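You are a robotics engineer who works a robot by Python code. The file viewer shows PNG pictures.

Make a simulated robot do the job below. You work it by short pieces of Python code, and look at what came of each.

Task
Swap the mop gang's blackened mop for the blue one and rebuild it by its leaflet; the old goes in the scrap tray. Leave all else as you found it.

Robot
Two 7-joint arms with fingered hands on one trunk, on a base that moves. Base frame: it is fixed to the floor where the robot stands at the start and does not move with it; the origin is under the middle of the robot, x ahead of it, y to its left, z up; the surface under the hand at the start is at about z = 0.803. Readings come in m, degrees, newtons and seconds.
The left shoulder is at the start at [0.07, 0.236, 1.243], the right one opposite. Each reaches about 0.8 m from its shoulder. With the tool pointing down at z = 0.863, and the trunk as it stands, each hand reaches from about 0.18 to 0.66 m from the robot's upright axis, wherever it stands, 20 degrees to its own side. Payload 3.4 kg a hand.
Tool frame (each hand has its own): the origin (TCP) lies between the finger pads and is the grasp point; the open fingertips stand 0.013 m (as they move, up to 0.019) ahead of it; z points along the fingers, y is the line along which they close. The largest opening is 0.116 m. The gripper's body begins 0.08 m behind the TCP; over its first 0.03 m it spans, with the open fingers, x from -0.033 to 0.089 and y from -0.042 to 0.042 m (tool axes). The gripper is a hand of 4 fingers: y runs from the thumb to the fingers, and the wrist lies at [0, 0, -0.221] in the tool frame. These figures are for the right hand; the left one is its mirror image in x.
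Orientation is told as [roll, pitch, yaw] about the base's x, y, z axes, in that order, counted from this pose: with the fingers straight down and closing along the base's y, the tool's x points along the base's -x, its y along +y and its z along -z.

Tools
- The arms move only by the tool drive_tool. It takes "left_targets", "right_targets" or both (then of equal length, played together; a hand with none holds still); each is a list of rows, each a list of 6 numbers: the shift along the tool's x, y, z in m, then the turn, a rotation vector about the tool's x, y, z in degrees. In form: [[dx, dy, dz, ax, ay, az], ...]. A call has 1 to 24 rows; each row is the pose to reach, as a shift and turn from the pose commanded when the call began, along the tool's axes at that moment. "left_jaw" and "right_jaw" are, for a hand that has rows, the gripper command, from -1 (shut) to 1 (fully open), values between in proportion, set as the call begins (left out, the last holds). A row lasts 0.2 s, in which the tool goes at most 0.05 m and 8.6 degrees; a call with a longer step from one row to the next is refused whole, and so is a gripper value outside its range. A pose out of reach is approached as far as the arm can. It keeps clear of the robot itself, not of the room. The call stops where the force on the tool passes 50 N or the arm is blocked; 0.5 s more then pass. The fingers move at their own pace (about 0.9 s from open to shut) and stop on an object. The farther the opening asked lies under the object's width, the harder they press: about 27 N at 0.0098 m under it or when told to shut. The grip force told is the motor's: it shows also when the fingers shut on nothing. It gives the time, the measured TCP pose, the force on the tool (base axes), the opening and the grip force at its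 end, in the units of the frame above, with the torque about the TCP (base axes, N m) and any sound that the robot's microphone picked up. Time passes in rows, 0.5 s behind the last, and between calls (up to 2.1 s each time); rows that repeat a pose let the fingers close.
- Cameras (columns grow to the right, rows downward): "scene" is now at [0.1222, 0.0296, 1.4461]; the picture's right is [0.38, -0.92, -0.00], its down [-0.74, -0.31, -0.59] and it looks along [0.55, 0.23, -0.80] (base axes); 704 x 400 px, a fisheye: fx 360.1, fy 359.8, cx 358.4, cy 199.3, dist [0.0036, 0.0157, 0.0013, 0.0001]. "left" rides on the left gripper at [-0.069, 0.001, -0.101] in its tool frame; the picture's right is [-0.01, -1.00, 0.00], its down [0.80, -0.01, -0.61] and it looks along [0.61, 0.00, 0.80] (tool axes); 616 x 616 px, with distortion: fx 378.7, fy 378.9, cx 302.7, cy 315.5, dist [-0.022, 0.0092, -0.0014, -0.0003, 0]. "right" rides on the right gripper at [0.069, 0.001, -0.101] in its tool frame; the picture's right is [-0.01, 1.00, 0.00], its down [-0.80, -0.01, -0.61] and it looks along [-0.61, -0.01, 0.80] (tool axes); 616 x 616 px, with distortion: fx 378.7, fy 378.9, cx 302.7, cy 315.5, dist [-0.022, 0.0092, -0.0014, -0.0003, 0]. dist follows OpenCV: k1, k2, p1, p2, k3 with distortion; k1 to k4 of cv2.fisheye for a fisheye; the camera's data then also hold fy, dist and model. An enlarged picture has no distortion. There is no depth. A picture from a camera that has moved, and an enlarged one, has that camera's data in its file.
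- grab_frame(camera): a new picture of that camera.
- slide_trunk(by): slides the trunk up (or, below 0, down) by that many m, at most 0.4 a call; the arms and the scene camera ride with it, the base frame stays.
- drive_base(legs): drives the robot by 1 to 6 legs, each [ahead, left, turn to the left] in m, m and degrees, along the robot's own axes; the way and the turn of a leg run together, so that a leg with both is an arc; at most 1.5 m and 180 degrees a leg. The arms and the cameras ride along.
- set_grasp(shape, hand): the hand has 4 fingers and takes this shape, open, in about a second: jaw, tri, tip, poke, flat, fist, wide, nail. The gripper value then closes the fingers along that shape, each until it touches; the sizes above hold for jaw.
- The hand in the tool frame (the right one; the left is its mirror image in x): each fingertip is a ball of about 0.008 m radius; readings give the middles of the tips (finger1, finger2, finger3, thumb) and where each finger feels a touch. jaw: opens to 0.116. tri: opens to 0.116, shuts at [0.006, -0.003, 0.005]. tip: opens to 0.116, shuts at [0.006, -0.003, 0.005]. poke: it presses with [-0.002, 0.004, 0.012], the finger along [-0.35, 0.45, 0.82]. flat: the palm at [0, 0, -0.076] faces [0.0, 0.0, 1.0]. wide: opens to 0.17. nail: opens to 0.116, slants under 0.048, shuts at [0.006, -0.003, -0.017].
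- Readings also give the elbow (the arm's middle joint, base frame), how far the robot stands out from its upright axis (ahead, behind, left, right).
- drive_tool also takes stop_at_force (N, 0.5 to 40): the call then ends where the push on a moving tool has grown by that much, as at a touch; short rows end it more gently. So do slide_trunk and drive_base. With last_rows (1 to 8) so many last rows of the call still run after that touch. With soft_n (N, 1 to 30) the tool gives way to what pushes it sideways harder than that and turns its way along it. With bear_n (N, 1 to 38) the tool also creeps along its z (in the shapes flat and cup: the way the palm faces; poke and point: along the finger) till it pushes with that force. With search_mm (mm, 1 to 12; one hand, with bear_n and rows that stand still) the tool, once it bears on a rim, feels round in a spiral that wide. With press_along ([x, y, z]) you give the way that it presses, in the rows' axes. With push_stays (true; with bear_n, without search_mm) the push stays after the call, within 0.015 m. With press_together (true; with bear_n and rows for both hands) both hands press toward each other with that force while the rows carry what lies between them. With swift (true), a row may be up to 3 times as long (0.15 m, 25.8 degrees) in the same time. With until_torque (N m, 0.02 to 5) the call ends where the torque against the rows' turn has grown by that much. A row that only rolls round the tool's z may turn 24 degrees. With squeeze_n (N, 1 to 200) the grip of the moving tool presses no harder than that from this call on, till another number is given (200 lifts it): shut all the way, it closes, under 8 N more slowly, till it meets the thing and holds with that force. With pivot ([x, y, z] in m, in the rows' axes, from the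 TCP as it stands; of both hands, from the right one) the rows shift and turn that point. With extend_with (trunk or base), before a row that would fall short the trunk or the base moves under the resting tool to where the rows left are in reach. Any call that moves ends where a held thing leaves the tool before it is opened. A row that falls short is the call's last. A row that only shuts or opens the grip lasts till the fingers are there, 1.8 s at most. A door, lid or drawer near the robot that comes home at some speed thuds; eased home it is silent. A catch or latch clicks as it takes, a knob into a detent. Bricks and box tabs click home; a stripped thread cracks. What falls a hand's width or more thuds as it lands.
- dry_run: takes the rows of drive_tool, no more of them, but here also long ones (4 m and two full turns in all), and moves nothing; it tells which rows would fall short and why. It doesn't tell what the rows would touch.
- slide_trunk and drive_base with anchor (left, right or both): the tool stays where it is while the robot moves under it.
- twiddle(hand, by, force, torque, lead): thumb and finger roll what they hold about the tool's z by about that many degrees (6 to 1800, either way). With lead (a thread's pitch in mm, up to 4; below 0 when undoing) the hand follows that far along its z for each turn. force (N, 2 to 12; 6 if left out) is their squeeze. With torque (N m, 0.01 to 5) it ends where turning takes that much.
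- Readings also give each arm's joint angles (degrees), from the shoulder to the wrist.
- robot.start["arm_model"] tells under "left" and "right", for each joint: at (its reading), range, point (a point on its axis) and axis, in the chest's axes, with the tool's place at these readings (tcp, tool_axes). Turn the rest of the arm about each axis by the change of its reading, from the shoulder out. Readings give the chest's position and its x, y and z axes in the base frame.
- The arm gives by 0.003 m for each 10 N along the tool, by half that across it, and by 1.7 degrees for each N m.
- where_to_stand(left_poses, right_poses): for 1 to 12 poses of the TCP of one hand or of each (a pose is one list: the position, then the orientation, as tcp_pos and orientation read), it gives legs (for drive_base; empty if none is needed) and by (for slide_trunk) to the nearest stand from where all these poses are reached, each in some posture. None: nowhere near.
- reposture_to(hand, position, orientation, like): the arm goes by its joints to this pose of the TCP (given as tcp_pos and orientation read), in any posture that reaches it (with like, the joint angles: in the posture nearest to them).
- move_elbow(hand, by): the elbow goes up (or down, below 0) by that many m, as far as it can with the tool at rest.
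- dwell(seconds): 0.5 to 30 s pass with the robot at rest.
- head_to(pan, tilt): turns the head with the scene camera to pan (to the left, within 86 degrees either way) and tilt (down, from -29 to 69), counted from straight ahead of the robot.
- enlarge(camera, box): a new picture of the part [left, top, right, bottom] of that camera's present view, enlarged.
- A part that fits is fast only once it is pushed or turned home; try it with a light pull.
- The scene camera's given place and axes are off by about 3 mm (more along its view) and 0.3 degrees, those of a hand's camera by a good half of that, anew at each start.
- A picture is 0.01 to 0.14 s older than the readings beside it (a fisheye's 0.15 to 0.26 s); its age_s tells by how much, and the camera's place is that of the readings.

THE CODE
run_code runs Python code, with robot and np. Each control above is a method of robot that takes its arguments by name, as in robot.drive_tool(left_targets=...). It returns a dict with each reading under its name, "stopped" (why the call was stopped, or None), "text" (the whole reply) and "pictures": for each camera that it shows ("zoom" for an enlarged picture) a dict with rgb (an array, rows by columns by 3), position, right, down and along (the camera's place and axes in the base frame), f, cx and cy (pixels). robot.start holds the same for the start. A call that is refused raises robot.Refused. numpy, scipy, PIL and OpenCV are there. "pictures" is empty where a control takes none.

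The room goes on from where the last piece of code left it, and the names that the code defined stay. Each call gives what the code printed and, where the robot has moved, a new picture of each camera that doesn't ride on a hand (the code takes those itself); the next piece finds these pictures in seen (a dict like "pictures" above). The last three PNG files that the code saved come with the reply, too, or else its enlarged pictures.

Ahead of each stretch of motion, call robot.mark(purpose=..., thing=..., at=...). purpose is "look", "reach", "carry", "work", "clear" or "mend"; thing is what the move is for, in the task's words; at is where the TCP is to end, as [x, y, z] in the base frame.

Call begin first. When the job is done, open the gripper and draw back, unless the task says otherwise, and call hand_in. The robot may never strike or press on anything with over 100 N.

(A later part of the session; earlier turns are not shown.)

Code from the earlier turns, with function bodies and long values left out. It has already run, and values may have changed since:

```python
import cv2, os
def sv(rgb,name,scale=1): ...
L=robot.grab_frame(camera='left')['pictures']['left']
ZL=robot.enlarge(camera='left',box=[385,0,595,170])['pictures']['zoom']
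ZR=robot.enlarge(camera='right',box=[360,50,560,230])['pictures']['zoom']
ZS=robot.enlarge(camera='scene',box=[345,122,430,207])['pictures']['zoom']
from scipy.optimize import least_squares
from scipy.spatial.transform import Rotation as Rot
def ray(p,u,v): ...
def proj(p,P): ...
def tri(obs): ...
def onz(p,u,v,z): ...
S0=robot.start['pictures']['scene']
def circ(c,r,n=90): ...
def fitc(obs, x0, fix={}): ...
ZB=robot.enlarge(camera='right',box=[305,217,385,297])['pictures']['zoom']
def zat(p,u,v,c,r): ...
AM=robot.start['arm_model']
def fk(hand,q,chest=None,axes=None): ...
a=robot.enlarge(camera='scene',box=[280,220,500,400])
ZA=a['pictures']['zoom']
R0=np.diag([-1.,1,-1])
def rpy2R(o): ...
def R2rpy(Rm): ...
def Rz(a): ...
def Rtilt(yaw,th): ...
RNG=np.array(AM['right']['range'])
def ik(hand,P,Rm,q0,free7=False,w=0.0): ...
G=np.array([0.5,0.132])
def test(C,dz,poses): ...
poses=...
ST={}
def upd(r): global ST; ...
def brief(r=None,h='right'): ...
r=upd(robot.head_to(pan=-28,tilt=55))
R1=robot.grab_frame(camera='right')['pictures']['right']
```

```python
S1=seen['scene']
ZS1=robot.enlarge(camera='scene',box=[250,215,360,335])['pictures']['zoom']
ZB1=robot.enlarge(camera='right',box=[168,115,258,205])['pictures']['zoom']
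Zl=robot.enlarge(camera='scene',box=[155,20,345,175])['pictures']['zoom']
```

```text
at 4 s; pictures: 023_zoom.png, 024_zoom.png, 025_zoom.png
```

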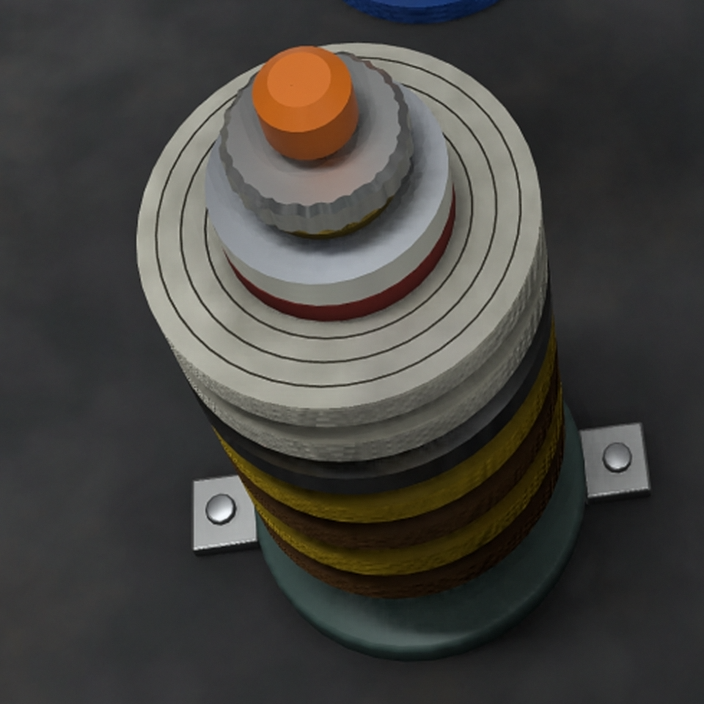

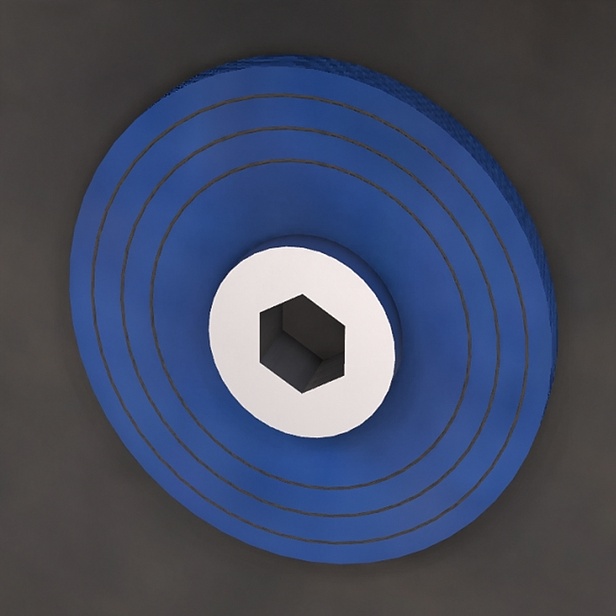

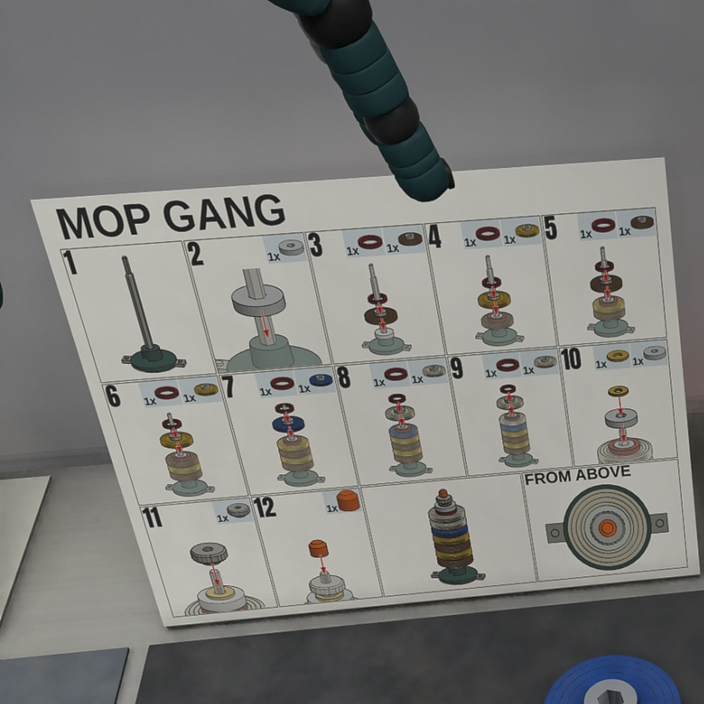

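```python
print('cap S1',onz(ZS1,299,78,1.081), 'white',fitc([(ZS1,[(137,240),(360,43),(542,215),(330,408),(190,345),(480,345)])],[.5,.13,1.015,.05],{3:.05}))
print('cap S0+S1',tri([(ZS,365,147),(ZS1,299,78)]))
print('blue hub RR',tri([(ZB,306,355),(ZB1,302,343)]))
print('blue top',fitc([(ZB1,[(70,290),(280,67),(552,350),(345,563),(150,465),(460,150)])],[.72,.04,.815,.05],{3:.05}))
from scipy.spatial.transform import Slerp
def cur(h='right'):
    return np.array(ST[h+'_tcp_pos'],float),rpy2R(ST[h+'_orientation'])
def rows_of(Ps,Rs,h='right'):
    P0,Rc=cur(h)
    return [list(map(float,np.r_[Rc.T@(P-P0),np.degrees(Rot.from_matrix(Rc.T@Rm).as_rotvec())])) for P,Rm in zip(Ps,Rs)]
def plan(wps,v=0.04,w=7.5,blend=0.03,h='right'):
    # wps: list of (P,R or None); polyline with rounded corners, eased at both ends
    P0,Rc=cur(h);Ps=[P0];Rs=[Rc]
    for P,Rm in wps:
        Ps.append(np.array(P,float));Rs.append(Rs[-1] if Rm is None else Rm)
    Ps=np.array(Ps);RR=Rot.from_matrix(np.array(Rs))
    seg=np.array([max(np.linalg.norm(Ps[i+1]-Ps[i])/v,np.degrees((RR[i+1]*RR[i].inv()).magnitude())/w,1e-3) for i in range(len(Ps)-1)])
    s=np.r_[0,np.cumsum(seg)];sl=Slerp(s,RR);T=s[-1]
    n=max(1,int(np.ceil(T+min(T,1.2))))
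    # trapezoid speed
    tt=np.linspace(0,1,n*20+1);ramp=min(0.5,1.2/n)
    sp=np.minimum(1,np.minimum(tt,1-tt)/ramp+0.05);cs=np.r_[0,np.cumsum((sp[1:]+sp[:-1])/2)];cs=cs/cs[-1]*T
    ss=np.clip(cs[20::20],0,T)
    def at(x): return np.array([np.interp(x,s,Ps[:,k]) for k in range(3)])
    out=[];b=blend/v
    for x in ss:
        bb=min(b,x,T-x)
        out.append(np.mean([at(y) for y in np.linspace(x-bb,x+bb,9)],0))
    return out,list(sl(ss).as_matrix())
def go(wps,jaw=None,h='right',v=0.04,w=7.5,blend=0.03,hold=0,dry=False,**kw):
    Ps,Rs=plan(wps,v,w,blend,h);Ps+= [Ps[-1]]*hold;Rs+=[Rs[-1]]*hold
    if dry:
        k=max(1,int(np.ceil(len(Ps)/24)));idx=list(range(len(Ps)-1,-1,-k))[::-1]
        r=robot.dry_run(**{h+'_targets':rows_of([Ps[i] for i in idx],[Rs[i] for i in idx],h)});print(r['text']);return r
    while Ps:
        a={h+'_targets':rows_of(Ps[:24],Rs[:24],h)}
        if jaw is not None: a[h+'_jaw']=float(jaw)
        r=upd(robot.drive_tool(**a,**kw));Ps=Ps[24:];Rs=Rs[24:]
        if r['stopped']: break
    brief(r,h);return r
def J(wd): return float(np.clip(wd/0.116*2-1,-1,1))
def cam(c='right',name=None):
    p=robot.grab_frame(camera=c)['pictures'][c]
    if name: sv(p['rgb'],name)
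    return p
def zoom(c,box): return robot.enlarge(camera=c,box=[int(x) for x in box])['pictures']['zoom']
robot.mark(purpose='reach',thing='orange cap',at=[0.505,0.135,1.115])
r=upd(robot.set_grasp(shape='tri',hand='right'));print(r['right_fingertips'],r['right_width'])
r=go([([0.505,0.135,1.115],Rtilt(0,0))],jaw=J(0.045))
print(r['right_fingertips'],r['chest position'])
R2=cam('right','R.png')
```

```text
cap S1 [0.4984 0.1337 1.081 ] white (array([0.5034, 0.1322, 1.0048, 0.05  ]), np.float64(0.00084))
cap S0+S1 (array([0.4988, 0.1344, 1.0786]), [0.0013, 0.0013])
blue hub RR (array([0.7141, 0.0349, 0.8284]), [0.001, 0.001])
blue top (array([0.7149, 0.0346, 0.8121, 0.05  ]), np.float64(0.00058))
[[0.0187, 0.0665, 0.0051], [-0.0191, 0.0664, 0.0051], [-0.0194, -0.0662, 0.0053], [0.0187, -0.0664, 0.0053]] 0.1158
t 7.6 stop None pos [0.5057, 0.1362, 1.1184] ori [-0.1, 0.0, 0.1] F [-0.8, 0.2, -0.1] T [0.02, -0.01, 0.0] w 0.0453 g 0.1 q [111.5, 33.1, -92.0, 119.6, 110.4, -89.7, -3.8]
[[0.0187, 0.0298, 0.0047], [-0.0186, 0.0297, 0.0055], [-0.0191, -0.0304, 0.0053], [0.0188, -0.0311, 0.0036]] [0.16, 0.1963, 1.2442]
at 8 s; pictures: scene, R.png
```

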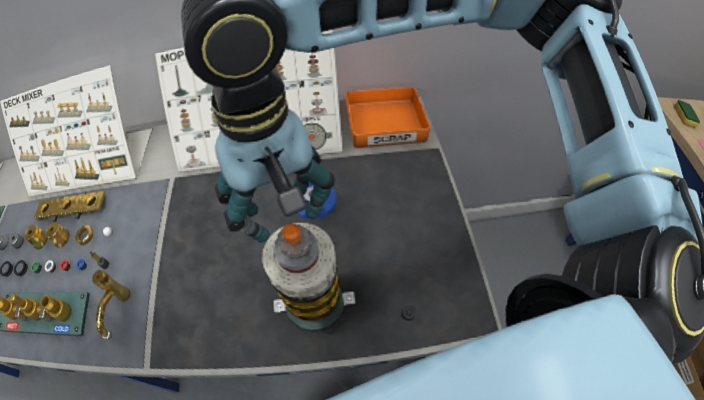

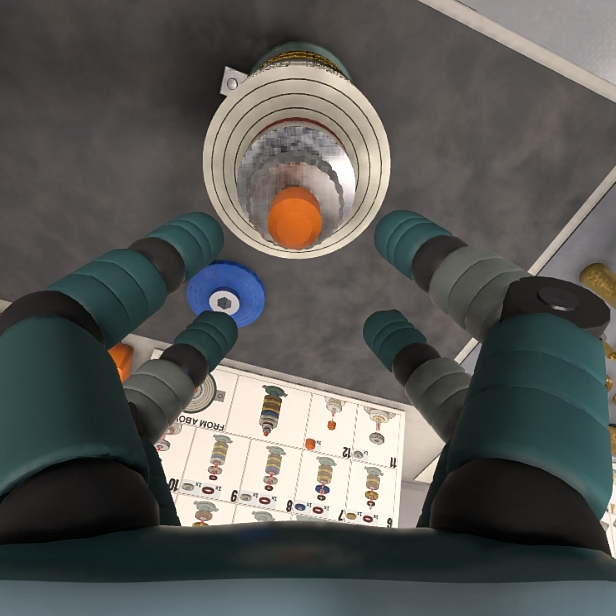

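```python
Z2=zoom('right',[195,55,400,265])
Z2s=zoom('scene',[205,100,355,270])
print({k:(v if k!='rgb' else v.shape) for k,v in Z2.items()})
print(ST['text'])
```

```text
{'position': array([0.437 , 0.1387, 1.2193]), 'right': array([ 0.0089,  1.    , -0.0013]), 'down': array([ 0.7958, -0.0063,  0.6056]), 'along': array([ 0.6056, -0.0064, -0.7958]), 'f': 1102.9, 'cx': 323.0, 'cy': 762.9, 'age_s': 0.026, 'rgb': (616, 616, 3)}
clock: 7.6
left_tcp_pos: [0.6248, 0.5163, 1.2994]
left_orientation: [-0.1, 0.0, 0.0]
left_force: [-0.1, 0.0, -0.7]
left_ft_torque: [0.02, -0.03, 0.01]
left_width: 0.1156
left_gripper_force: 0.0
left_shape: jaw
left_fingertips: [[-0.0191, 0.0656, 0.005], [0.0193, 0.0664, 0.0046], [0.0193, -0.0656, 0.0056], [-0.0188, -0.0659, 0.0052]]
left_joint angles: [-20.6, 144.6, 31.0, 76.3, -40.8, 99.1, -74.2]
left_elbow: [0.3311, 0.5773, 1.4517]
right_tcp_pos: [0.5057, 0.1362, 1.1184]
right_orientation: [-0.1, 0.0, 0.1]
right_force: [-0.8, 0.2, -0.1]
right_ft_torque: [0.02, -0.01, 0.0]
right_width: 0.0453
right_gripper_force: 0.1
right_shape: tri
right_fingertips: [[0.0187, 0.0298, 0.0047], [-0.0186, 0.0297, 0.0055], [-0.0191, -0.0304, 0.0053], [0.0188, -0.0311, 0.0036]]
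right_joint angles: [111.5, 33.1, -92.0, 119.6, 110.4, -89.7, -3.8]
right_elbow: [0.4564, -0.1686, 1.3325]
right joints allow a turn about the tool's z of: [210.0, -170.0]
trunk travel left (down, up): [-0.75, 0.19]
robot x, y, heading: [0.1571, 0.1964, 0.0]
stands out: [0.564, 0.263, 0.457, 0.419]
chest position: [0.16, 0.1963, 1.2442]
chest axes: [[1.0, 0.0011, -0.0025], [-0.0011, 1.0, -0.0006], [0.0025, 0.0006, 1.0]]
head pan, tilt: [-27.9, 54.9]
at 8 s; pictures: 030_zoom.png, 031_zoom.png
```

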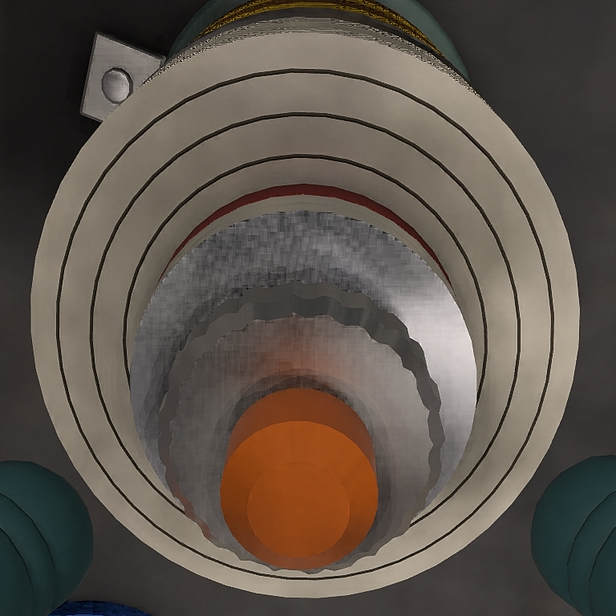

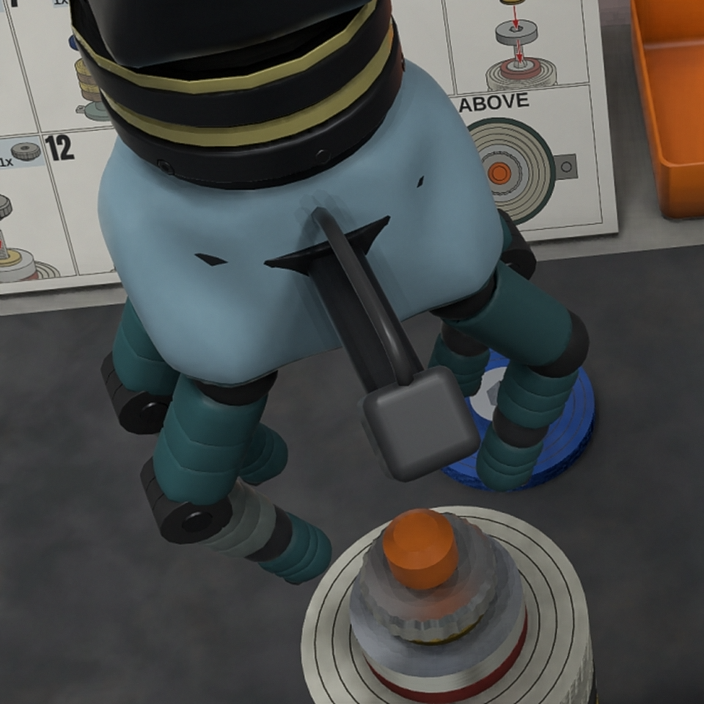

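```python
w2=[(31,305),(300,30),(580,308),(300,598),(100,125),(510,125),(100,500),(505,505)]
wR=[(420,172),(552,305),(330,521),(206,390),(280,232)]
wL=[(450,39),(567,170),(335,428),(218,300),(290,116),(500,340)]
print('white Z2 r=.05',fitc([(Z2,w2)],[.5,.13,1.015,.05],{3:.05}))
print('white ZR r=.05',fitc([(ZR,wR)],[.5,.13,1.015,.05],{3:.05}))
print('white ZL r=.05',fitc([(ZL,wL)],[.5,.13,1.015,.05],{3:.05}))
print('white Z2+ZR',fitc([(Z2,w2),(ZR,wR)],[.5,.13,1.015,.05]))
print('white Z2+ZR+ZL',fitc([(Z2,w2),(ZR,wR),(ZL,wL)],[.5,.13,1.015,.05]))
print('cap top',tri([(Z2,299,510),(ZR,473,432)]),tri([(Z2,299,510),(ZR,473,432),(ZL,508,281)]))
def draw(p,cs,name,extra=[]):
    im=np.ascontiguousarray(p['rgb']).copy()
    for c in cs:
        pts=proj(p,circ(c[:3],c[3],120))
        for u,v in pts[::2]: cv2.circle(im,(int(round(u*16)),int(round(v*16))),12,(0,255,0),-1,cv2.LINE_AA,4)
    for P in extra:
        u,v=proj(p,P)[0];cv2.drawMarker(im,(int(round(u)),int(round(v))),(255,0,255),cv2.MARKER_CROSS,12,1)
    sv(im,name)
```

```text
white Z2 r=.05 (array([0.5003, 0.1346, 1.0122, 0.05  ]), np.float64(0.00029))
white ZR r=.05 (array([0.5007, 0.1325, 1.0129, 0.05  ]), np.float64(0.00034))
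white ZL r=.05 (array([0.5003, 0.1315, 1.0144, 0.05  ]), np.float64(0.00044))
white Z2+ZR (array([0.5015, 0.1345, 1.0088, 0.0507]), np.float64(0.00038))
white Z2+ZR+ZL (array([0.5   , 0.1329, 1.0147, 0.0497]), np.float64(0.00116))
cap top (array([0.502 , 0.1346, 1.0758]), [0.0, 0.0]) (array([0.5001, 0.1327, 1.0812]), [0.0021, 0.001, 0.0014])
at 8 s; pictures: none, as the robot has not moved
```

```python
def tips(r=None,h='right'):
    r=r or ST
    return np.array(r[h+'_tcp_pos'])+np.array(r[h+'_fingertips'])@rpy2R(r[h+'_orientation']).T
def sph(p,c,r):
    d=c-np.array(p['position']);D=np.linalg.norm(d);d=d/D
    a=np.cross(d,[0.3,0.5,0.8]);a/=np.linalg.norm(a);b=np.cross(d,a);t=np.linspace(0,2*np.pi,60)
    rr=r*np.sqrt(1-(r/D)**2);cc=c-d*r*r/D
    return cc+rr*(np.outer(np.cos(t),a)+np.outer(np.sin(t),b))
def drawtips(p,name,r=None,cs=[]):
    im=np.ascontiguousarray(p['rgb']).copy()
    for c in tips(r):
        for u,v in proj(p,sph(p,c,0.008)): cv2.circle(im,(int(u*16),int(v*16)),12,(255,255,0),-1,cv2.LINE_AA,4)
    for c in cs:
        for u,v in proj(p,circ(c[:3],c[3],60)): cv2.circle(im,(int(round(u*16)),int(round(v*16))),12,(0,255,0),-1,cv2.LINE_AA,4)
    sv(im,name)
Z3=zoom('right',[140,150,460,400])
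drawtips(Z3,'a.png')
drawtips(Z2s,'b.png')
draw(Z2,[(.5003,.1346,1.0122,.05),(.5003,.1346,1.034,.028),(.5003,.1346,1.058,.021),(.5003,.1346,1.075,.011),(.5003,.1346,1.079,.007)],'c.png')
```

```text
at 8 s; pictures: a.png, b.png, c.png
```

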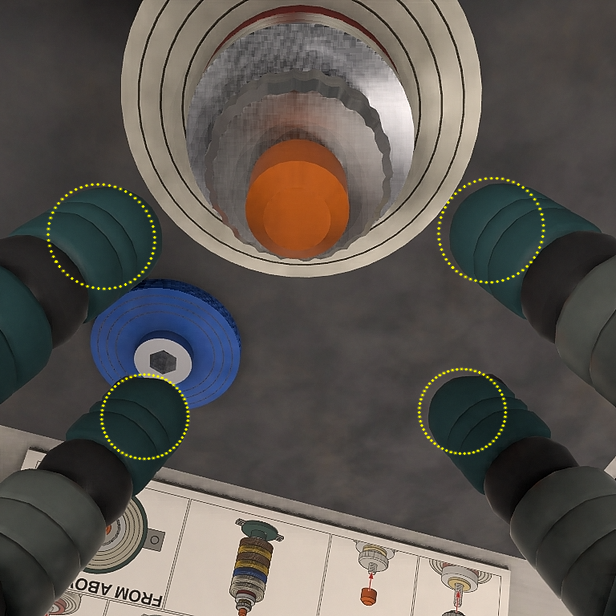

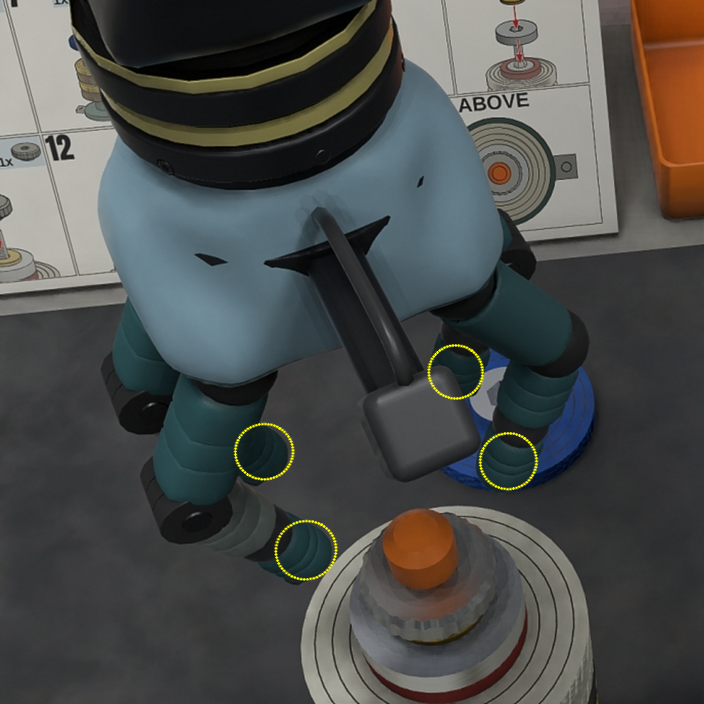

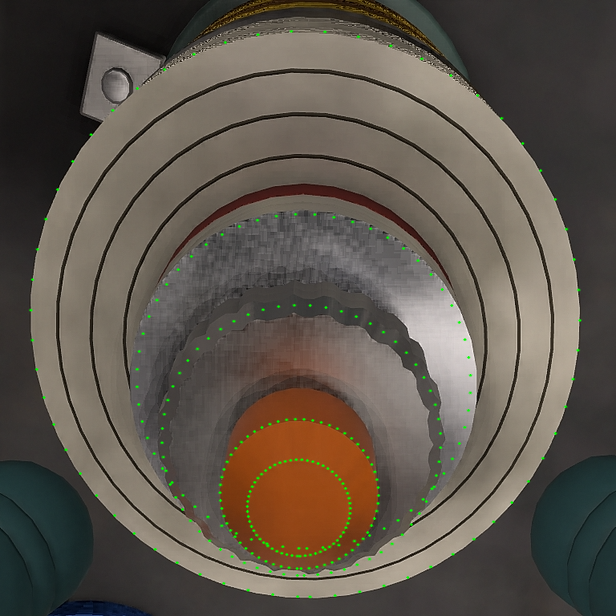

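```python
G=np.array([0.5000,0.1336])
robot.mark(purpose='reach',thing='orange cap',at=[0.519,0.1338,1.076])
r=go([([0.519,0.1338,1.098],Rtilt(0,0)),([0.519,0.1338,1.076],None)],jaw=J(0.033),v=0.02,blend=0.008)
print(r['right_fingertips'],tips())
Z4=zoom('right',[170,120,440,390])
drawtips(Z4,'a.png',cs=[(.5003,.1346,1.075,.011)])
```

```text
t 9.0 stop None pos [0.5171, 0.1309, 1.0739] ori [-0.1, 0.0, 0.1] F [-0.3, 0.3, -0.1] T [0.04, 0.02, -0.02] w 0.032 g 0.2 q [106.7, 33.7, -96.0, 120.1, 103.7, -86.1, -4.7]
[[0.0187, 0.0237, 0.0055], [-0.0189, 0.0236, 0.0043], [-0.0189, -0.0244, 0.0053], [0.0192, -0.0251, 0.0049]] [[0.4984 0.1546 1.0684]
 [0.536  0.1545 1.0696]
 [0.536  0.1065 1.0686]
 [0.4979 0.1058 1.069 ]]
at 9 s; pictures: scene, a.png
```

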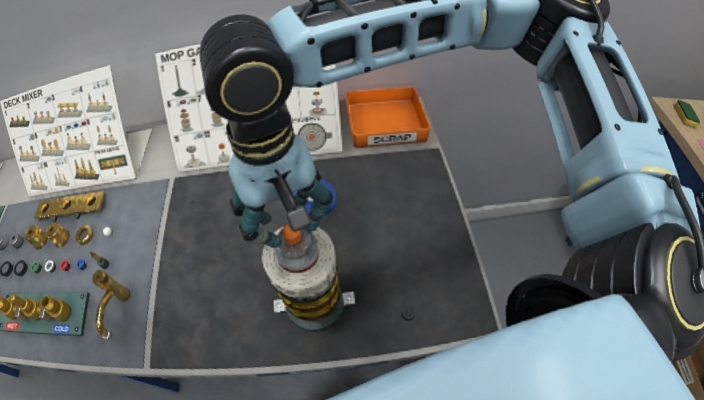

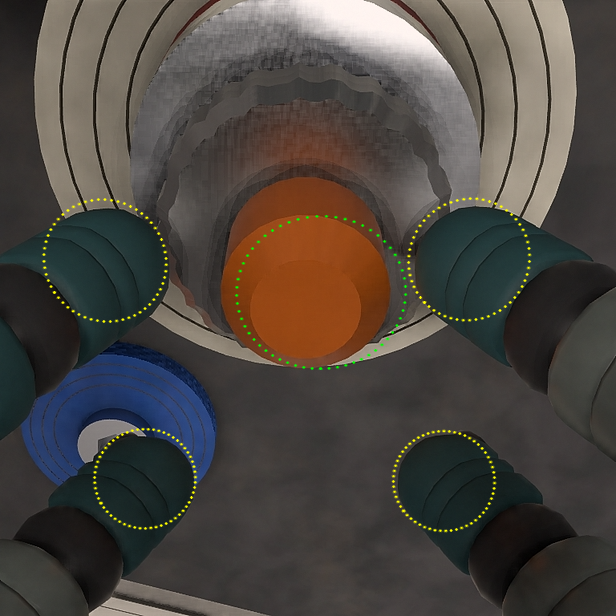

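```python
CMD={'right':(np.array([0.5174,0.1319,1.074]),Rtilt(0,0))}
LOG=[]
def cur(h='right'): return CMD[h]
def sync(h='right',keepR=True):
    CMD[h]=(np.array(ST[h+'_tcp_pos'],float),CMD[h][1] if keepR else rpy2R(ST[h+'_orientation']))
def send(Ps,Rs,jaw=None,h='right',**kw):
    a={h+'_targets':rows_of(Ps,Rs,h)}
    if jaw is not None: a[h+'_jaw']=float(jaw)
    r=upd(robot.drive_tool(**a,**kw))
    if r['stopped'] or 'bear_n' in kw or 'soft_n' in kw: 
        CMD[h]=(np.array(r[h+'_tcp_pos'],float),Rs[-1] if (not r['stopped'] or np.allclose(Rs[-1],CMD[h][1])) else rpy2R(r[h+'_orientation']))
    else: CMD[h]=(np.array(Ps[-1]),Rs[-1])
    LOG.append((CMD[h][0].copy(),np.array(r[h+'_tcp_pos'])))
    return r
def brief(r=None,h='right'):
    r=r or ST
    print('t',r['clock'],'stop',r['stopped'],'cmd',CMD[h][0],'d(mm)',np.round((np.array(r[h+'_tcp_pos'])-CMD[h][0])*1000,1),'ori',r[h+'_orientation'],'F',r[h+'_force'],'T',r[h+'_ft_torque'],'w',r[h+'_width'],'g',r[h+'_gripper_force'],'q',r[h+'_joint angles'])
    base=set(robot.start.keys())
    ex=[l for l in r['text'].split('\n') if l.split(':')[0] not in base and not l.startswith('right joints allow')]
    if ex: print('   ',ex)
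def go(wps,jaw=None,h='right',v=0.04,w=7.5,blend=0.03,hold=0,dry=False,**kw):
    Ps,Rs=plan(wps,v,w,blend,h);Ps+= [Ps[-1]]*hold;Rs+=[Rs[-1]]*hold
    if dry:
        k=max(1,int(np.ceil(len(Ps)/24)));idx=list(range(len(Ps)-1,-1,-k))[::-1]
        r=robot.dry_run(**{h+'_targets':rows_of([Ps[i] for i in idx],[Rs[i] for i in idx],h)});print(r['text']);return r
    while Ps:
        r=send(Ps[:24],Rs[:24],jaw,h,**kw);Ps=Ps[24:];Rs=Rs[24:]
        if r['stopped']: break
    brief(r,h);return r
def grip(jaw,n=1,h='right',**kw):
    P,Rm=cur(h);r=send([P]*n,[Rm]*n,jaw,h,**kw);brief(r,h);print('    tips',r[h+'_fingertips']);return r
r=go([([0.519,0.1336,1.0755],None)],jaw=J(0.010),hold=2,squeeze_n=20)
print(r['right_fingertips'])
Z4=zoom('right',[170,120,440,390])
```

```text
t 10.3 stop None cmd [0.519  0.1336 1.0755] d(mm) [-0.9  0.4  0.4] ori [-0.1, 0.0, 0.1] F [-0.3, -0.5, -0.1] T [0.0, -0.01, 0.01] w 0.0153 g 14.4 q [106.8, 33.3, -95.8, 119.7, 103.9, -86.3, -4.7]
    ['left_mean force: [-0.02, 0.18, -0.02]', 'right_mean force: [-0.22, -0.42, 0.03]', 'right_touch: [[0.0188, 0.0112, 0.0045], -, -, [0.0181, -0.0116, 0.0052]]']
[[0.0192, 0.0155, 0.0041], [-0.0186, 0.0049, 0.0009], [-0.019, -0.0047, 0.0011], [0.019, -0.0153, 0.0039]]
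at 10 s; pictures: scene, 037_zoom.png
```

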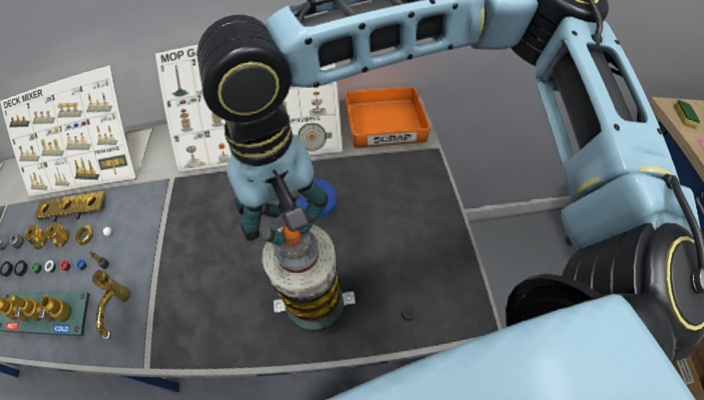

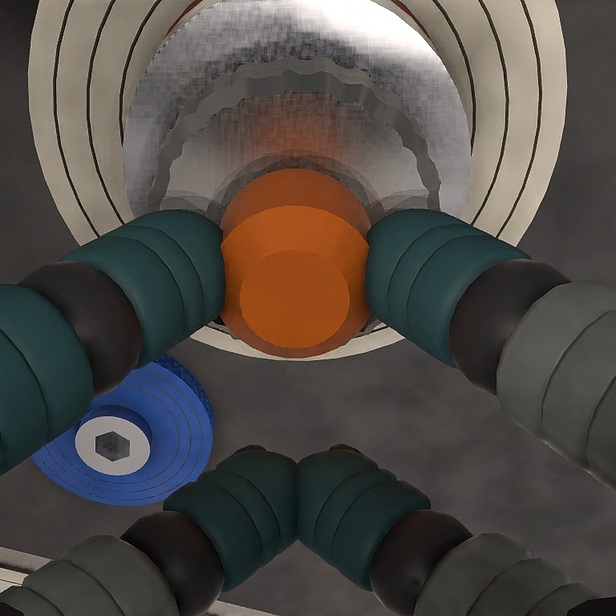

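```python
robot.mark(purpose='work',thing='orange cap',at=[0.519,0.1336,1.105])
r=go([([0.519,0.1336,1.105],None)],v=0.006,stop_at_force=14)
print(r['right_fingertips'])
Z4=zoom('right',[170,120,440,390]); Zs=zoom('scene',[240,185,350,295])
```

```text
t 12.1 stop None cmd [0.519  0.1336 1.105 ] d(mm) [-0.2 -0.1 -0.2] ori [-0.1, 0.0, 0.1] F [0.6, 0.2, 0.4] T [0.02, 0.02, 0.0] w 0.0149 g 6.5 q [108.9, 33.3, -92.7, 118.3, 107.5, -89.4, -5.5]
    ['right_touch: [[0.019, 0.0106, 0.0054], -, -, [0.018, -0.0106, 0.0048]]', 'heard: pop']
[[0.0179, 0.0166, 0.0041], [-0.019, 0.0069, 0.0012], [-0.019, -0.0075, 0.0008], [0.019, -0.0165, 0.0059]]
at 12 s; pictures: scene, 040_zoom.png, 041_zoom.png
```

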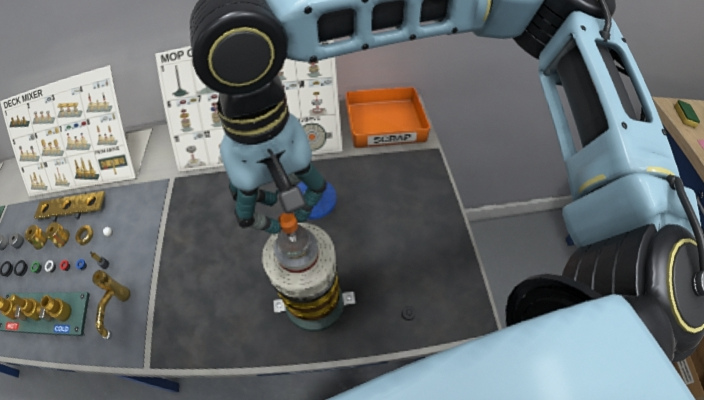

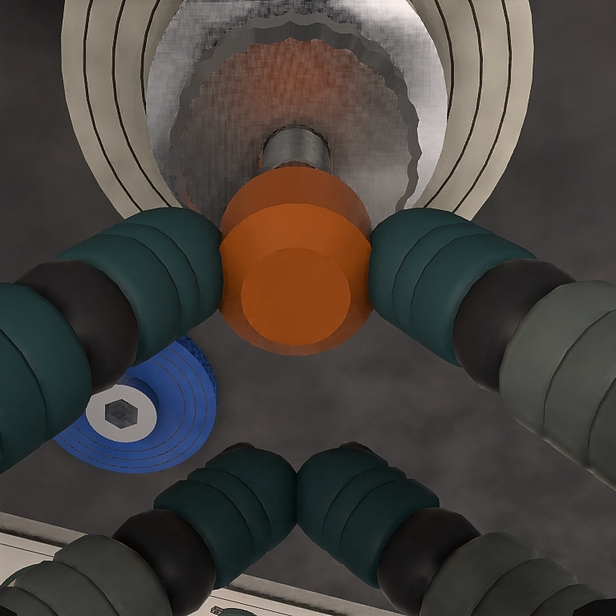

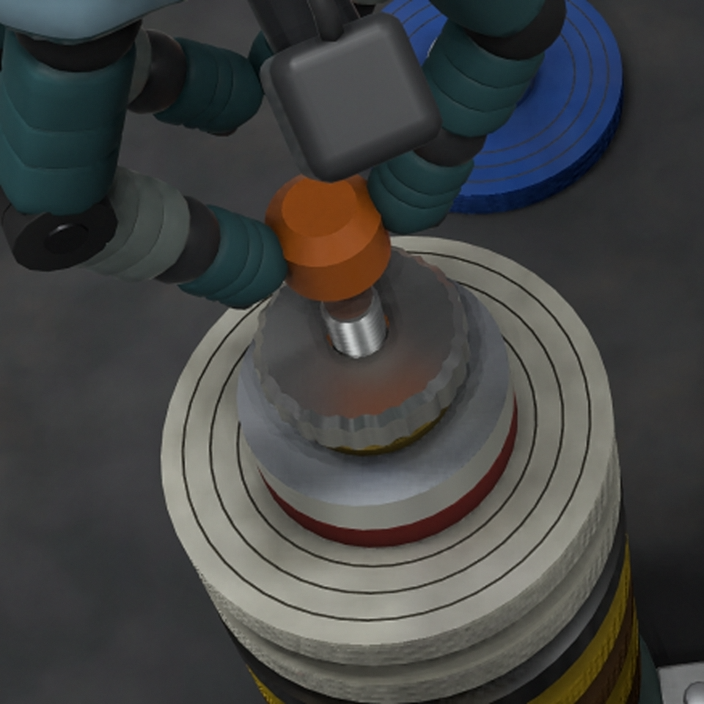

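```python
CAP=np.array([0.585,0.015])
robot.mark(purpose='carry',thing='orange cap',at=[CAP[0]+.019,CAP[1],0.818])
r=go([([0.56,0.06,1.115],None),([CAP[0]+.019,CAP[1],1.04],None),([CAP[0]+.019,CAP[1],0.832],None)],v=0.045)
Z5=zoom('right',[170,120,440,390])
r=go([([CAP[0]+.019,CAP[1],0.812],None)],v=0.003,stop_at_force=2)
print(r['right_fingertips'])
Z6=zoom('right',[170,120,440,390])
```

```text
t 15.7 stop None cmd [0.604 0.015 0.832] d(mm) [-0.5  0.4  1.4] ori [-0.1, 0.0, 0.0] F [-0.4, 0.2, 0.7] T [-0.02, 0.0, 0.01] w 0.0149 g 6.1 q [81.9, 42.3, -112.9, 98.6, 78.7, -63.2, -29.8]
    ['right_touch: [[0.0188, 0.0113, 0.0051], -, -, [0.0177, -0.0098, 0.0053]]']
t 17.8 stop stopped in row 8 (right hand): the force on the tool changed by as much as was asked; the commanded pose now lies on the row's line, as far along as the tool got cmd [0.604  0.0166 0.8197] d(mm) [0. 0. 0.] ori [-0.1, 0.0, 0.1] F [-0.2, 0.4, 0.1] T [0.01, -0.03, 0.05] w 0.0149 g 7.6 q [80.1, 41.2, -113.0, 97.0, 77.6, -62.0, -29.6]
    ['right_touch: [[0.0176, 0.0106, 0.005], -, -, [0.0176, -0.0105, 0.0053]]', "stopped in row 8 (right hand): the force on the tool changed by as much as was asked; the commanded pose now lies on the row's line, as far along as the tool got"]
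[[0.019, 0.0166, 0.0037], [-0.019, 0.0059, 0.0011], [-0.019, -0.0075, 0.0008], [0.0189, -0.0162, 0.004]]
at 18 s; pictures: scene, 044_zoom.png, 046_zoom.png
```

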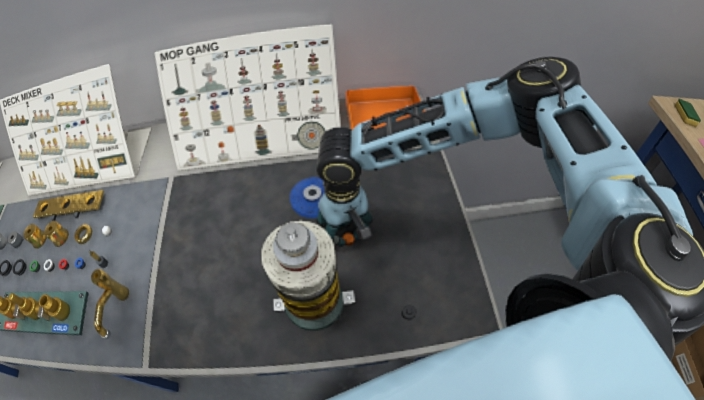

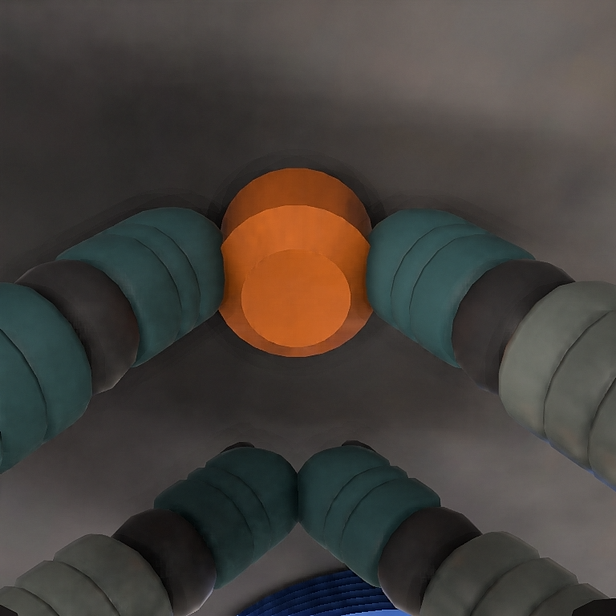

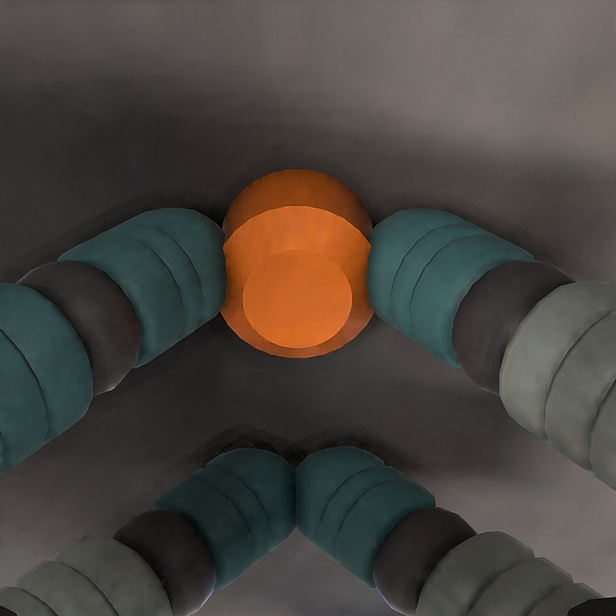

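```python
def send(Ps,Rs,jaw=None,h='right',**kw):
    a={h+'_targets':rows_of(Ps,Rs,h)}
    if jaw is not None: a[h+'_jaw']=float(jaw)
    P0,Rc=CMD[h]
    r=upd(robot.drive_tool(**a,**kw))
    m=np.array(r[h+'_tcp_pos'],float)
    if 'bear_n' in kw or 'soft_n' in kw:
        CMD[h]=(m,Rs[-1] if not r['stopped'] else rpy2R(r[h+'_orientation']))
    elif r['stopped']:
        pts=[P0]+list(Ps);rr=[Rc]+list(Rs);best=None;Rm=rpy2R(r[h+'_orientation'])
        for i in range(len(pts)-1):
            sl=Slerp([0,1],Rot.from_matrix(np.array([rr[i],rr[i+1]])))
            for s in np.linspace(0,1,41):
                P=pts[i]+(pts[i+1]-pts[i])*s;Q=sl(s)
                e=(np.linalg.norm(P-m)/0.001)**2+(np.degrees((Q*Rot.from_matrix(Rm).inv()).magnitude())/0.2)**2
                if best is None or e<best[0]: best=(e,P,Q.as_matrix())
        CMD[h]=(best[1],best[2])
    else: CMD[h]=(np.array(Ps[-1]),Rs[-1])
    LOG.append((CMD[h][0].copy(),m))
    return r
CMD['right']=(np.array([0.604,0.015,0.8197]),Rtilt(0,0))
CAPPOSE=CMD['right'][0].copy()
Zs=zoom('scene',[255,205,335,285])
robot.mark(purpose='clear',thing='orange cap',at=[0.604,0.015,0.86])
grip(J(0.04))
r=go([([0.604,0.015,0.86],None)],v=0.04)
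Z7=zoom('right',[170,60,440,330])
robot.mark(purpose='reach',thing='knurled nut',at=[0.5,0.1336,1.10])
r=go([([0.59,0.02,1.08],None),([0.54,0.09,1.125],None),([G[0],G[1],1.11],None)],jaw=J(0.06),v=0.045)
Z8=zoom('right',[195,60,405,270])
```

```text
t 18.9 stop None cmd [0.604  0.015  0.8197] d(mm) [-0.8  0.6 -1.2] ori [-0.1, 0.0, 0.1] F [-0.5, -0.8, 0.1] T [-0.02, -0.01, 0.04] w 0.04 g 0.0 q [80.0, 41.1, -113.0, 96.7, 77.7, -61.9, -29.7]
    ['left_mean force: [0.14, 0.24, 0.12]', 'right_mean force: [0.14, -0.01, 0.28]']
    tips [[0.0186, 0.0286, 0.0047], [-0.0184, 0.0266, 0.0046], [-0.0197, -0.0257, 0.0044], [0.019, -0.0291, 0.0042]]
t 20.2 stop None cmd [0.604 0.015 0.86 ] d(mm) [-0.8  1.5 -3.1] ori [-0.1, 0.0, 0.0] F [-0.6, 0.1, -0.3] T [-0.02, 0.0, 0.0] w 0.0401 g 0.0 q [83.8, 44.0, -110.8, 101.7, 79.8, -66.6, -29.3]
t 22.9 stop None cmd [0.5    0.1336 1.11  ] d(mm) [ 2.2  0.9 -2.1] ori [0.0, 0.0, -0.1] F [-1.1, -0.2, 0.4] T [-0.03, -0.04, -0.02] w 0.0598 g 0.0 q [111.0, 33.5, -92.2, 120.8, 109.8, -89.1, -3.0]
at 23 s; pictures: scene, 048_zoom.png, 051_zoom.png, 053_zoom.png
```

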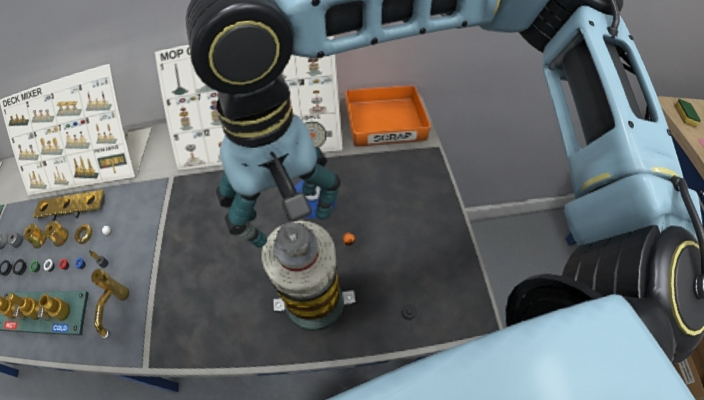

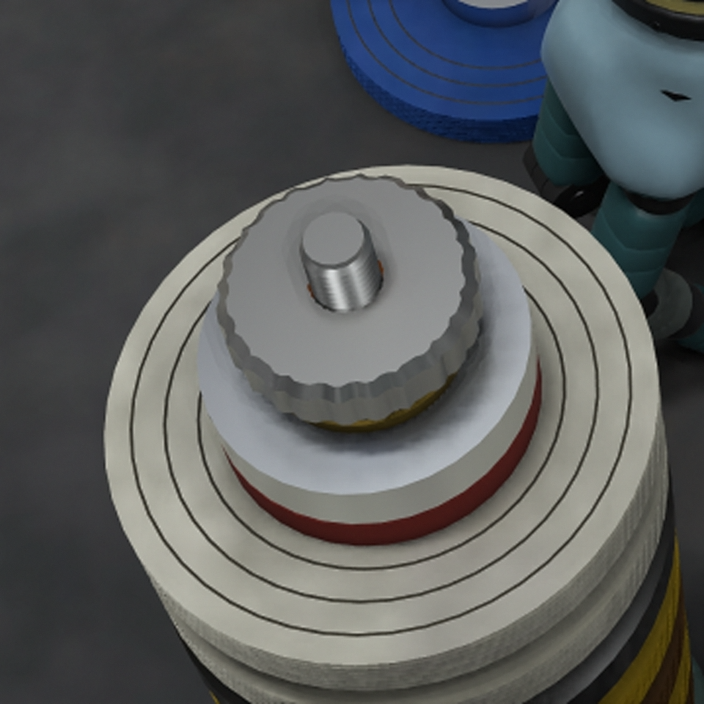

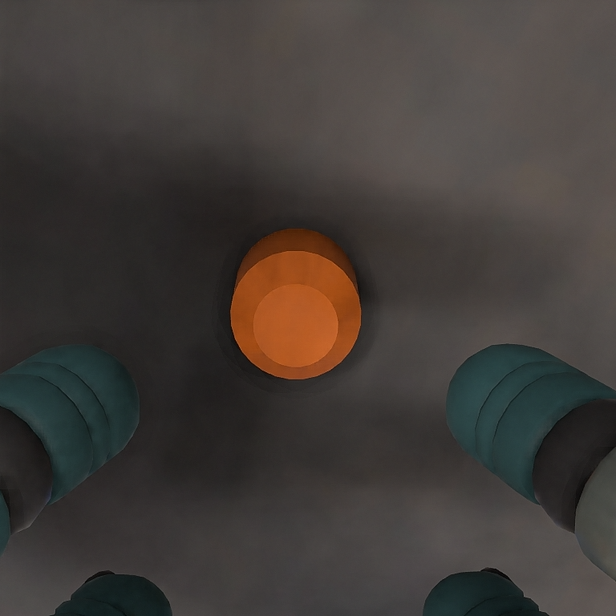

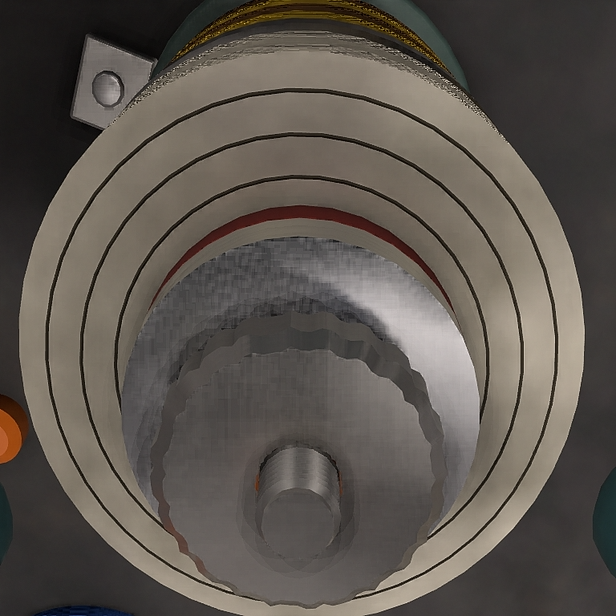

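```python
CAMOFF=np.array([0.0005,-0.0010,0.0])   # mount correction, tool axes
def fixp(p,r=None,cmd=None,h='right'):
    r=r or ST;P,Rc=cmd or CMD[h]
    Pm=np.array(r[h+'_tcp_pos']);Rm=rpy2R(r[h+'_orientation'])
    q=dict(p);q['position']=np.array(p['position'])-Pm+P+Rm@CAMOFF
    return q
def hz(box): return fixp(zoom('right',box))
Z8f=fixp(Z8)
print('white',fitc([(Z8f,[(20,345),(300,48),(584,345),(120,125),(490,122),(100,545),(510,540)])],[.5,.13,1.015,.05],{3:.05}))
print('flange',fitc([(Z8f,[(121,420),(300,238),(480,420),(180,282),(425,285)])],[.5,.13,1.035,.029],{0:.5}))
print('nut',fitc([(Z8f,[(160,490),(300,350),(444,490),(300,605),(195,390),(408,390),(200,575),(405,572)])],[.5,.13,1.06,.021],{0:.5}))
print('stud',fitc([(Z8f,[(262,525),(301,488),(341,525),(301,560)])],[.5,.13,1.07,.005],{0:.5}))
print('S: white',fitc([(Zs,[(105,430),(410,165),(660,400),(370,665),(180,595),(580,590)])],[.5,.13,1.01,.05],{3:.05}))
print('S: flange',fitc([(Zs,[(197,350),(531,310),(360,494),(250,455),(470,450)])],[.5,.13,1.03,.029],{0:.5034}))
print('S: nut',fitc([(Zs,[(217,290),(345,176),(470,270),(345,385),(255,360),(430,352)])],[.5,.13,1.05,.021],{0:.5034}))
print('S: stud',fitc([(Zs,[(302,240),(333,211),(365,238),(333,266)])],[.5,.13,1.06,.005],{0:.5034}))
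```

```text
white (array([0.4966, 0.1315, 1.0167, 0.05  ]), np.float64(0.00053))
flange (array([0.5   , 0.1312, 1.029 , 0.0305]), np.float64(0.00011))
nut (array([0.5   , 0.1316, 1.053 , 0.0215]), np.float64(0.00055))
stud (array([0.5   , 0.1317, 1.0655, 0.0057]), np.float64(2e-05))
S: white (array([0.5013, 0.1331, 1.0089, 0.05  ]), np.float64(0.00082))
S: flange (array([0.5034, 0.1332, 1.0299, 0.0291]), np.float64(0.0004))
S: nut (array([0.5034, 0.1337, 1.0519, 0.0206]), np.float64(0.00048))
S: stud (array([0.5034, 0.1336, 1.0651, 0.0052]), np.float64(3e-05))
at 23 s; pictures: none, as the robot has not moved
```

```python
from scipy.ndimage import map_coordinates, gaussian_filter
def rays(p,uv):
    uv=np.asarray(uv,float);f=p['f'];fy=p.get('fy',f);m=p.get('model')
    K=np.array([[f,0,p['cx']],[0,fy,p['cy']],[0,0,1.]])
    if m=='fisheye': xy=cv2.fisheye.undistortPoints(uv.reshape(-1,1,2),K,np.array(p['dist'],float)).reshape(-1,2)
    elif m: xy=cv2.undistortPoints(uv.reshape(-1,1,2),K,np.array(p['dist'],float)).reshape(-1,2)
    else: xy=(uv-[p['cx'],p['cy']])/[f,fy]
    return xy[:,:1]*np.array(p['right'])+xy[:,1:]*np.array(p['down'])+np.array(p['along'])
def onzs(p,uv,z):
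    d=rays(p,uv);o=np.array(p['position']);return o+d*((z-o[2])/d[:,2])[:,None]
def edges(p,c,win=8,mode='edge',arc=(0,360),n=120,thr=3):
    im=gaussian_filter(np.asarray(p['rgb'],float),(0.8,0.8,0));H,W=im.shape[:2]
    t=np.radians(np.linspace(arc[0],arc[1],n,endpoint=False));e=np.stack([np.cos(t),np.sin(t),0*t],1)
    A=proj(p,np.array(c[:3])+c[3]*e);B=proj(p,np.array(c[:3])+(c[3]+1e-4)*e);N=B-A;N/=np.linalg.norm(N,axis=1)[:,None]
    s=np.arange(-win,win+.01,.25);out=[]
    for a,nn in zip(A,N):
        pts=a+s[:,None]*nn
        if pts.min()<2 or pts[:,0].max()>W-3 or pts[:,1].max()>H-3: continue
        v=np.stack([map_coordinates(im[:,:,k],[pts[:,1],pts[:,0]],order=1) for k in range(3)],1)
        if mode=='edge': g=np.linalg.norm(np.gradient(gaussian_filter(v,(2,0)),axis=0),axis=1)*4
        elif mode=='dark': m=v.mean(1);g=np.median(m)-m
        else: g=np.gradient(gaussian_filter(v@np.array(mode,float),2))*4
        i=np.argmax(g)
        if g[i]>thr and 0<i<len(s)-1: out.append(pts[i])
    return np.array(out)
def efit(p,c,fix={},wins=(14,6,3),**kw):
    c=np.array(c,float);idx=[i for i in range(4) if i not in fix]
    for k,v in fix.items(): c[k]=v
    for win in wins:
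        E=edges(p,c,win,**kw)
        def res(x):
            y=c.copy();y[idx]=x;P=onzs(p,E,y[2]);return (np.linalg.norm(P[:,:2]-y[:2],axis=1)-y[3])*1000
        s=least_squares(res,c[idx],loss='cauchy',f_scale=0.15,x_scale=1e-3);c[idx]=s.x
    return c,len(E),round(float(np.median(np.abs(s.fun))),3)
for nm,p,c0 in [('Z8f',Z8f,(.4966,.1315,1.0167,.05)),('Z2',Z2,(.5003,.1346,1.0122,.05)),('ZR',ZR,(.5007,.1325,1.0129,.05)),('ZL',ZL,(.5003,.1315,1.0144,.05)),('Zs',Zs,(.5013,.1331,1.0089,.05)),('ZS',ZS,(.5061,.1378,1.0036,.05)),('ZS1',ZS1,(.5034,.1322,1.0048,.05))]:
    c,n,e=efit(p,c0,{3:.05});print(nm,c,n,e)
    for rr in (.044,.038,.032):
        print('     ',efit(p,[*c[:3],rr],{2:c[2]},mode='dark',thr=15))
```

```text
Z8f [0.4964 0.1312 1.0146 0.05  ] 107 0.043
      (array([0.4968, 0.1312, 1.0146, 0.0452]), 110, 0.034)
      (array([0.4968, 0.1312, 1.0146, 0.0391]), 93, 0.039)
      (array([0.4968, 0.1312, 1.0146, 0.0331]), 67, 0.037)
Z2 [0.5005 0.1345 1.0124 0.05  ] 120 0.037
      (array([0.5008, 0.1345, 1.0124, 0.0452]), 120, 0.037)
      (array([0.5008, 0.1345, 1.0124, 0.0392]), 96, 0.036)
      (array([0.5009, 0.1345, 1.0124, 0.0331]), 68, 0.037)
ZR [0.501  0.1327 1.013  0.05  ] 120 0.062
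      (array([0.5013, 0.1331, 1.013 , 0.0451]), 104, 0.058)
      (array([0.5013, 0.1331, 1.013 , 0.0391]), 93, 0.059)
      (array([0.5013, 0.1331, 1.013 , 0.0331]), 74, 0.054)
ZL [0.5001 0.1312 1.014  0.05  ] 120 0.048
      (array([0.5   , 0.1307, 1.014 , 0.045 ]), 108, 0.053)
      (array([0.5001, 0.1307, 1.014 , 0.039 ]), 95, 0.044)
      (array([0.5   , 0.1306, 1.014 , 0.033 ]), 74, 0.054)
Zs [0.5031 0.1338 1.0068 0.05  ] 120 0.047
      (array([0.5036, 0.1337, 1.0068, 0.0451]), 106, 0.045)
      (array([0.5037, 0.1337, 1.0068, 0.0391]), 94, 0.044)
      (array([0.5037, 0.1337, 1.0068, 0.0331]), 76, 0.045)
ZS [0.5032 0.1366 1.0068 0.05  ] 102 0.055
      (array([0.5041, 0.1368, 1.0068, 0.0451]), 96, 0.059)
      (array([0.5041, 0.1368, 1.0068, 0.0391]), 86, 0.057)
      (array([0.5041, 0.1368, 1.0068, 0.0331]), 76, 0.055)
ZS1 [0.5022 0.1334 1.0074 0.05  ] 120 0.058
      (array([0.5027, 0.1333, 1.0074, 0.0451]), 107, 0.06)
      (array([0.5027, 0.1333, 1.0074, 0.0391]), 94, 0.057)
      (array([0.5028, 0.1333, 1.0074, 0.0331]), 76, 0.054)
at 23 s; pictures: none, as the robot has not moved
```

```python
for nm,p,cx,cy,zw in [('hand',Z8f,.4966,.1312,1.0146),('scene',Zs,.5034,.1337,1.0068),('scene0',ZS,.5037,.1367,1.0068)]:
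    for n,dz,rr in [('flange',.022,.029),('nut',.045,.021),('stud',.058,.0055)]:
        if nm=='scene0' and n=='stud': continue
        c,k,e=efit(p,[cx,cy,zw+dz,rr],{0:cx,1:cy},wins=(8,5,3));print(nm,n,round(c[2]-zw,4),round(c[3],4),k,e)
for v in (541,577,604,641,668,700): print(v,zat(ZS,345,v,np.array([.5035,.1367]),.05)-1.0068)
for n,v,r_ in (('capTopEdge',197,.011),('capBot',242,.011),('nutTop',291,.021),('nutBot',331,.021),('washTop',340,.016),('washBot',352,.016),('flTop',396,.029),('flBot',433,.029),('ringBot',460,.029)): print(n,zat(ZS,355,v,np.array([.5035,.1367]),r_)-1.0068)
draw(Z8f,[(.4966,.1312,1.0146+.022,.029),(.4966,.1312,1.0146+.045,.021),(.4966,.1312,1.0146+.058,.0055)],'a.png')
```

```text
hand flange 0.0227 0.029 96 0.072
hand nut 0.0426 0.022 109 0.159
hand stud 0.0575 0.0052 100 0.111
scene flange 0.0227 0.029 99 0.045
scene nut 0.046 0.0201 119 0.256
scene stud 0.0585 0.0049 120 0.024
scene0 flange 0.0226 0.029 97 0.057
scene0 nut 0.045 0.0201 84 0.262
541 -0.0002985318947599236
577 -0.012897635126919216
604 -0.02266356170583672
641 -0.03651265185782826
668 -0.0469771212772121
700 -0.05979366022622301
capTopEdge 0.06231852107577596
capBot 0.049631313637310104
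nutTop 0.04567427844852401
nutBot 0.03368991112033082
washTop 0.025460587592944117
washBot 0.021684049097987268
flTop 0.022344713525187743
flBot 0.010371369361763305
ringBot 0.0013487576989379413
at 23 s; pictures: a.png
```

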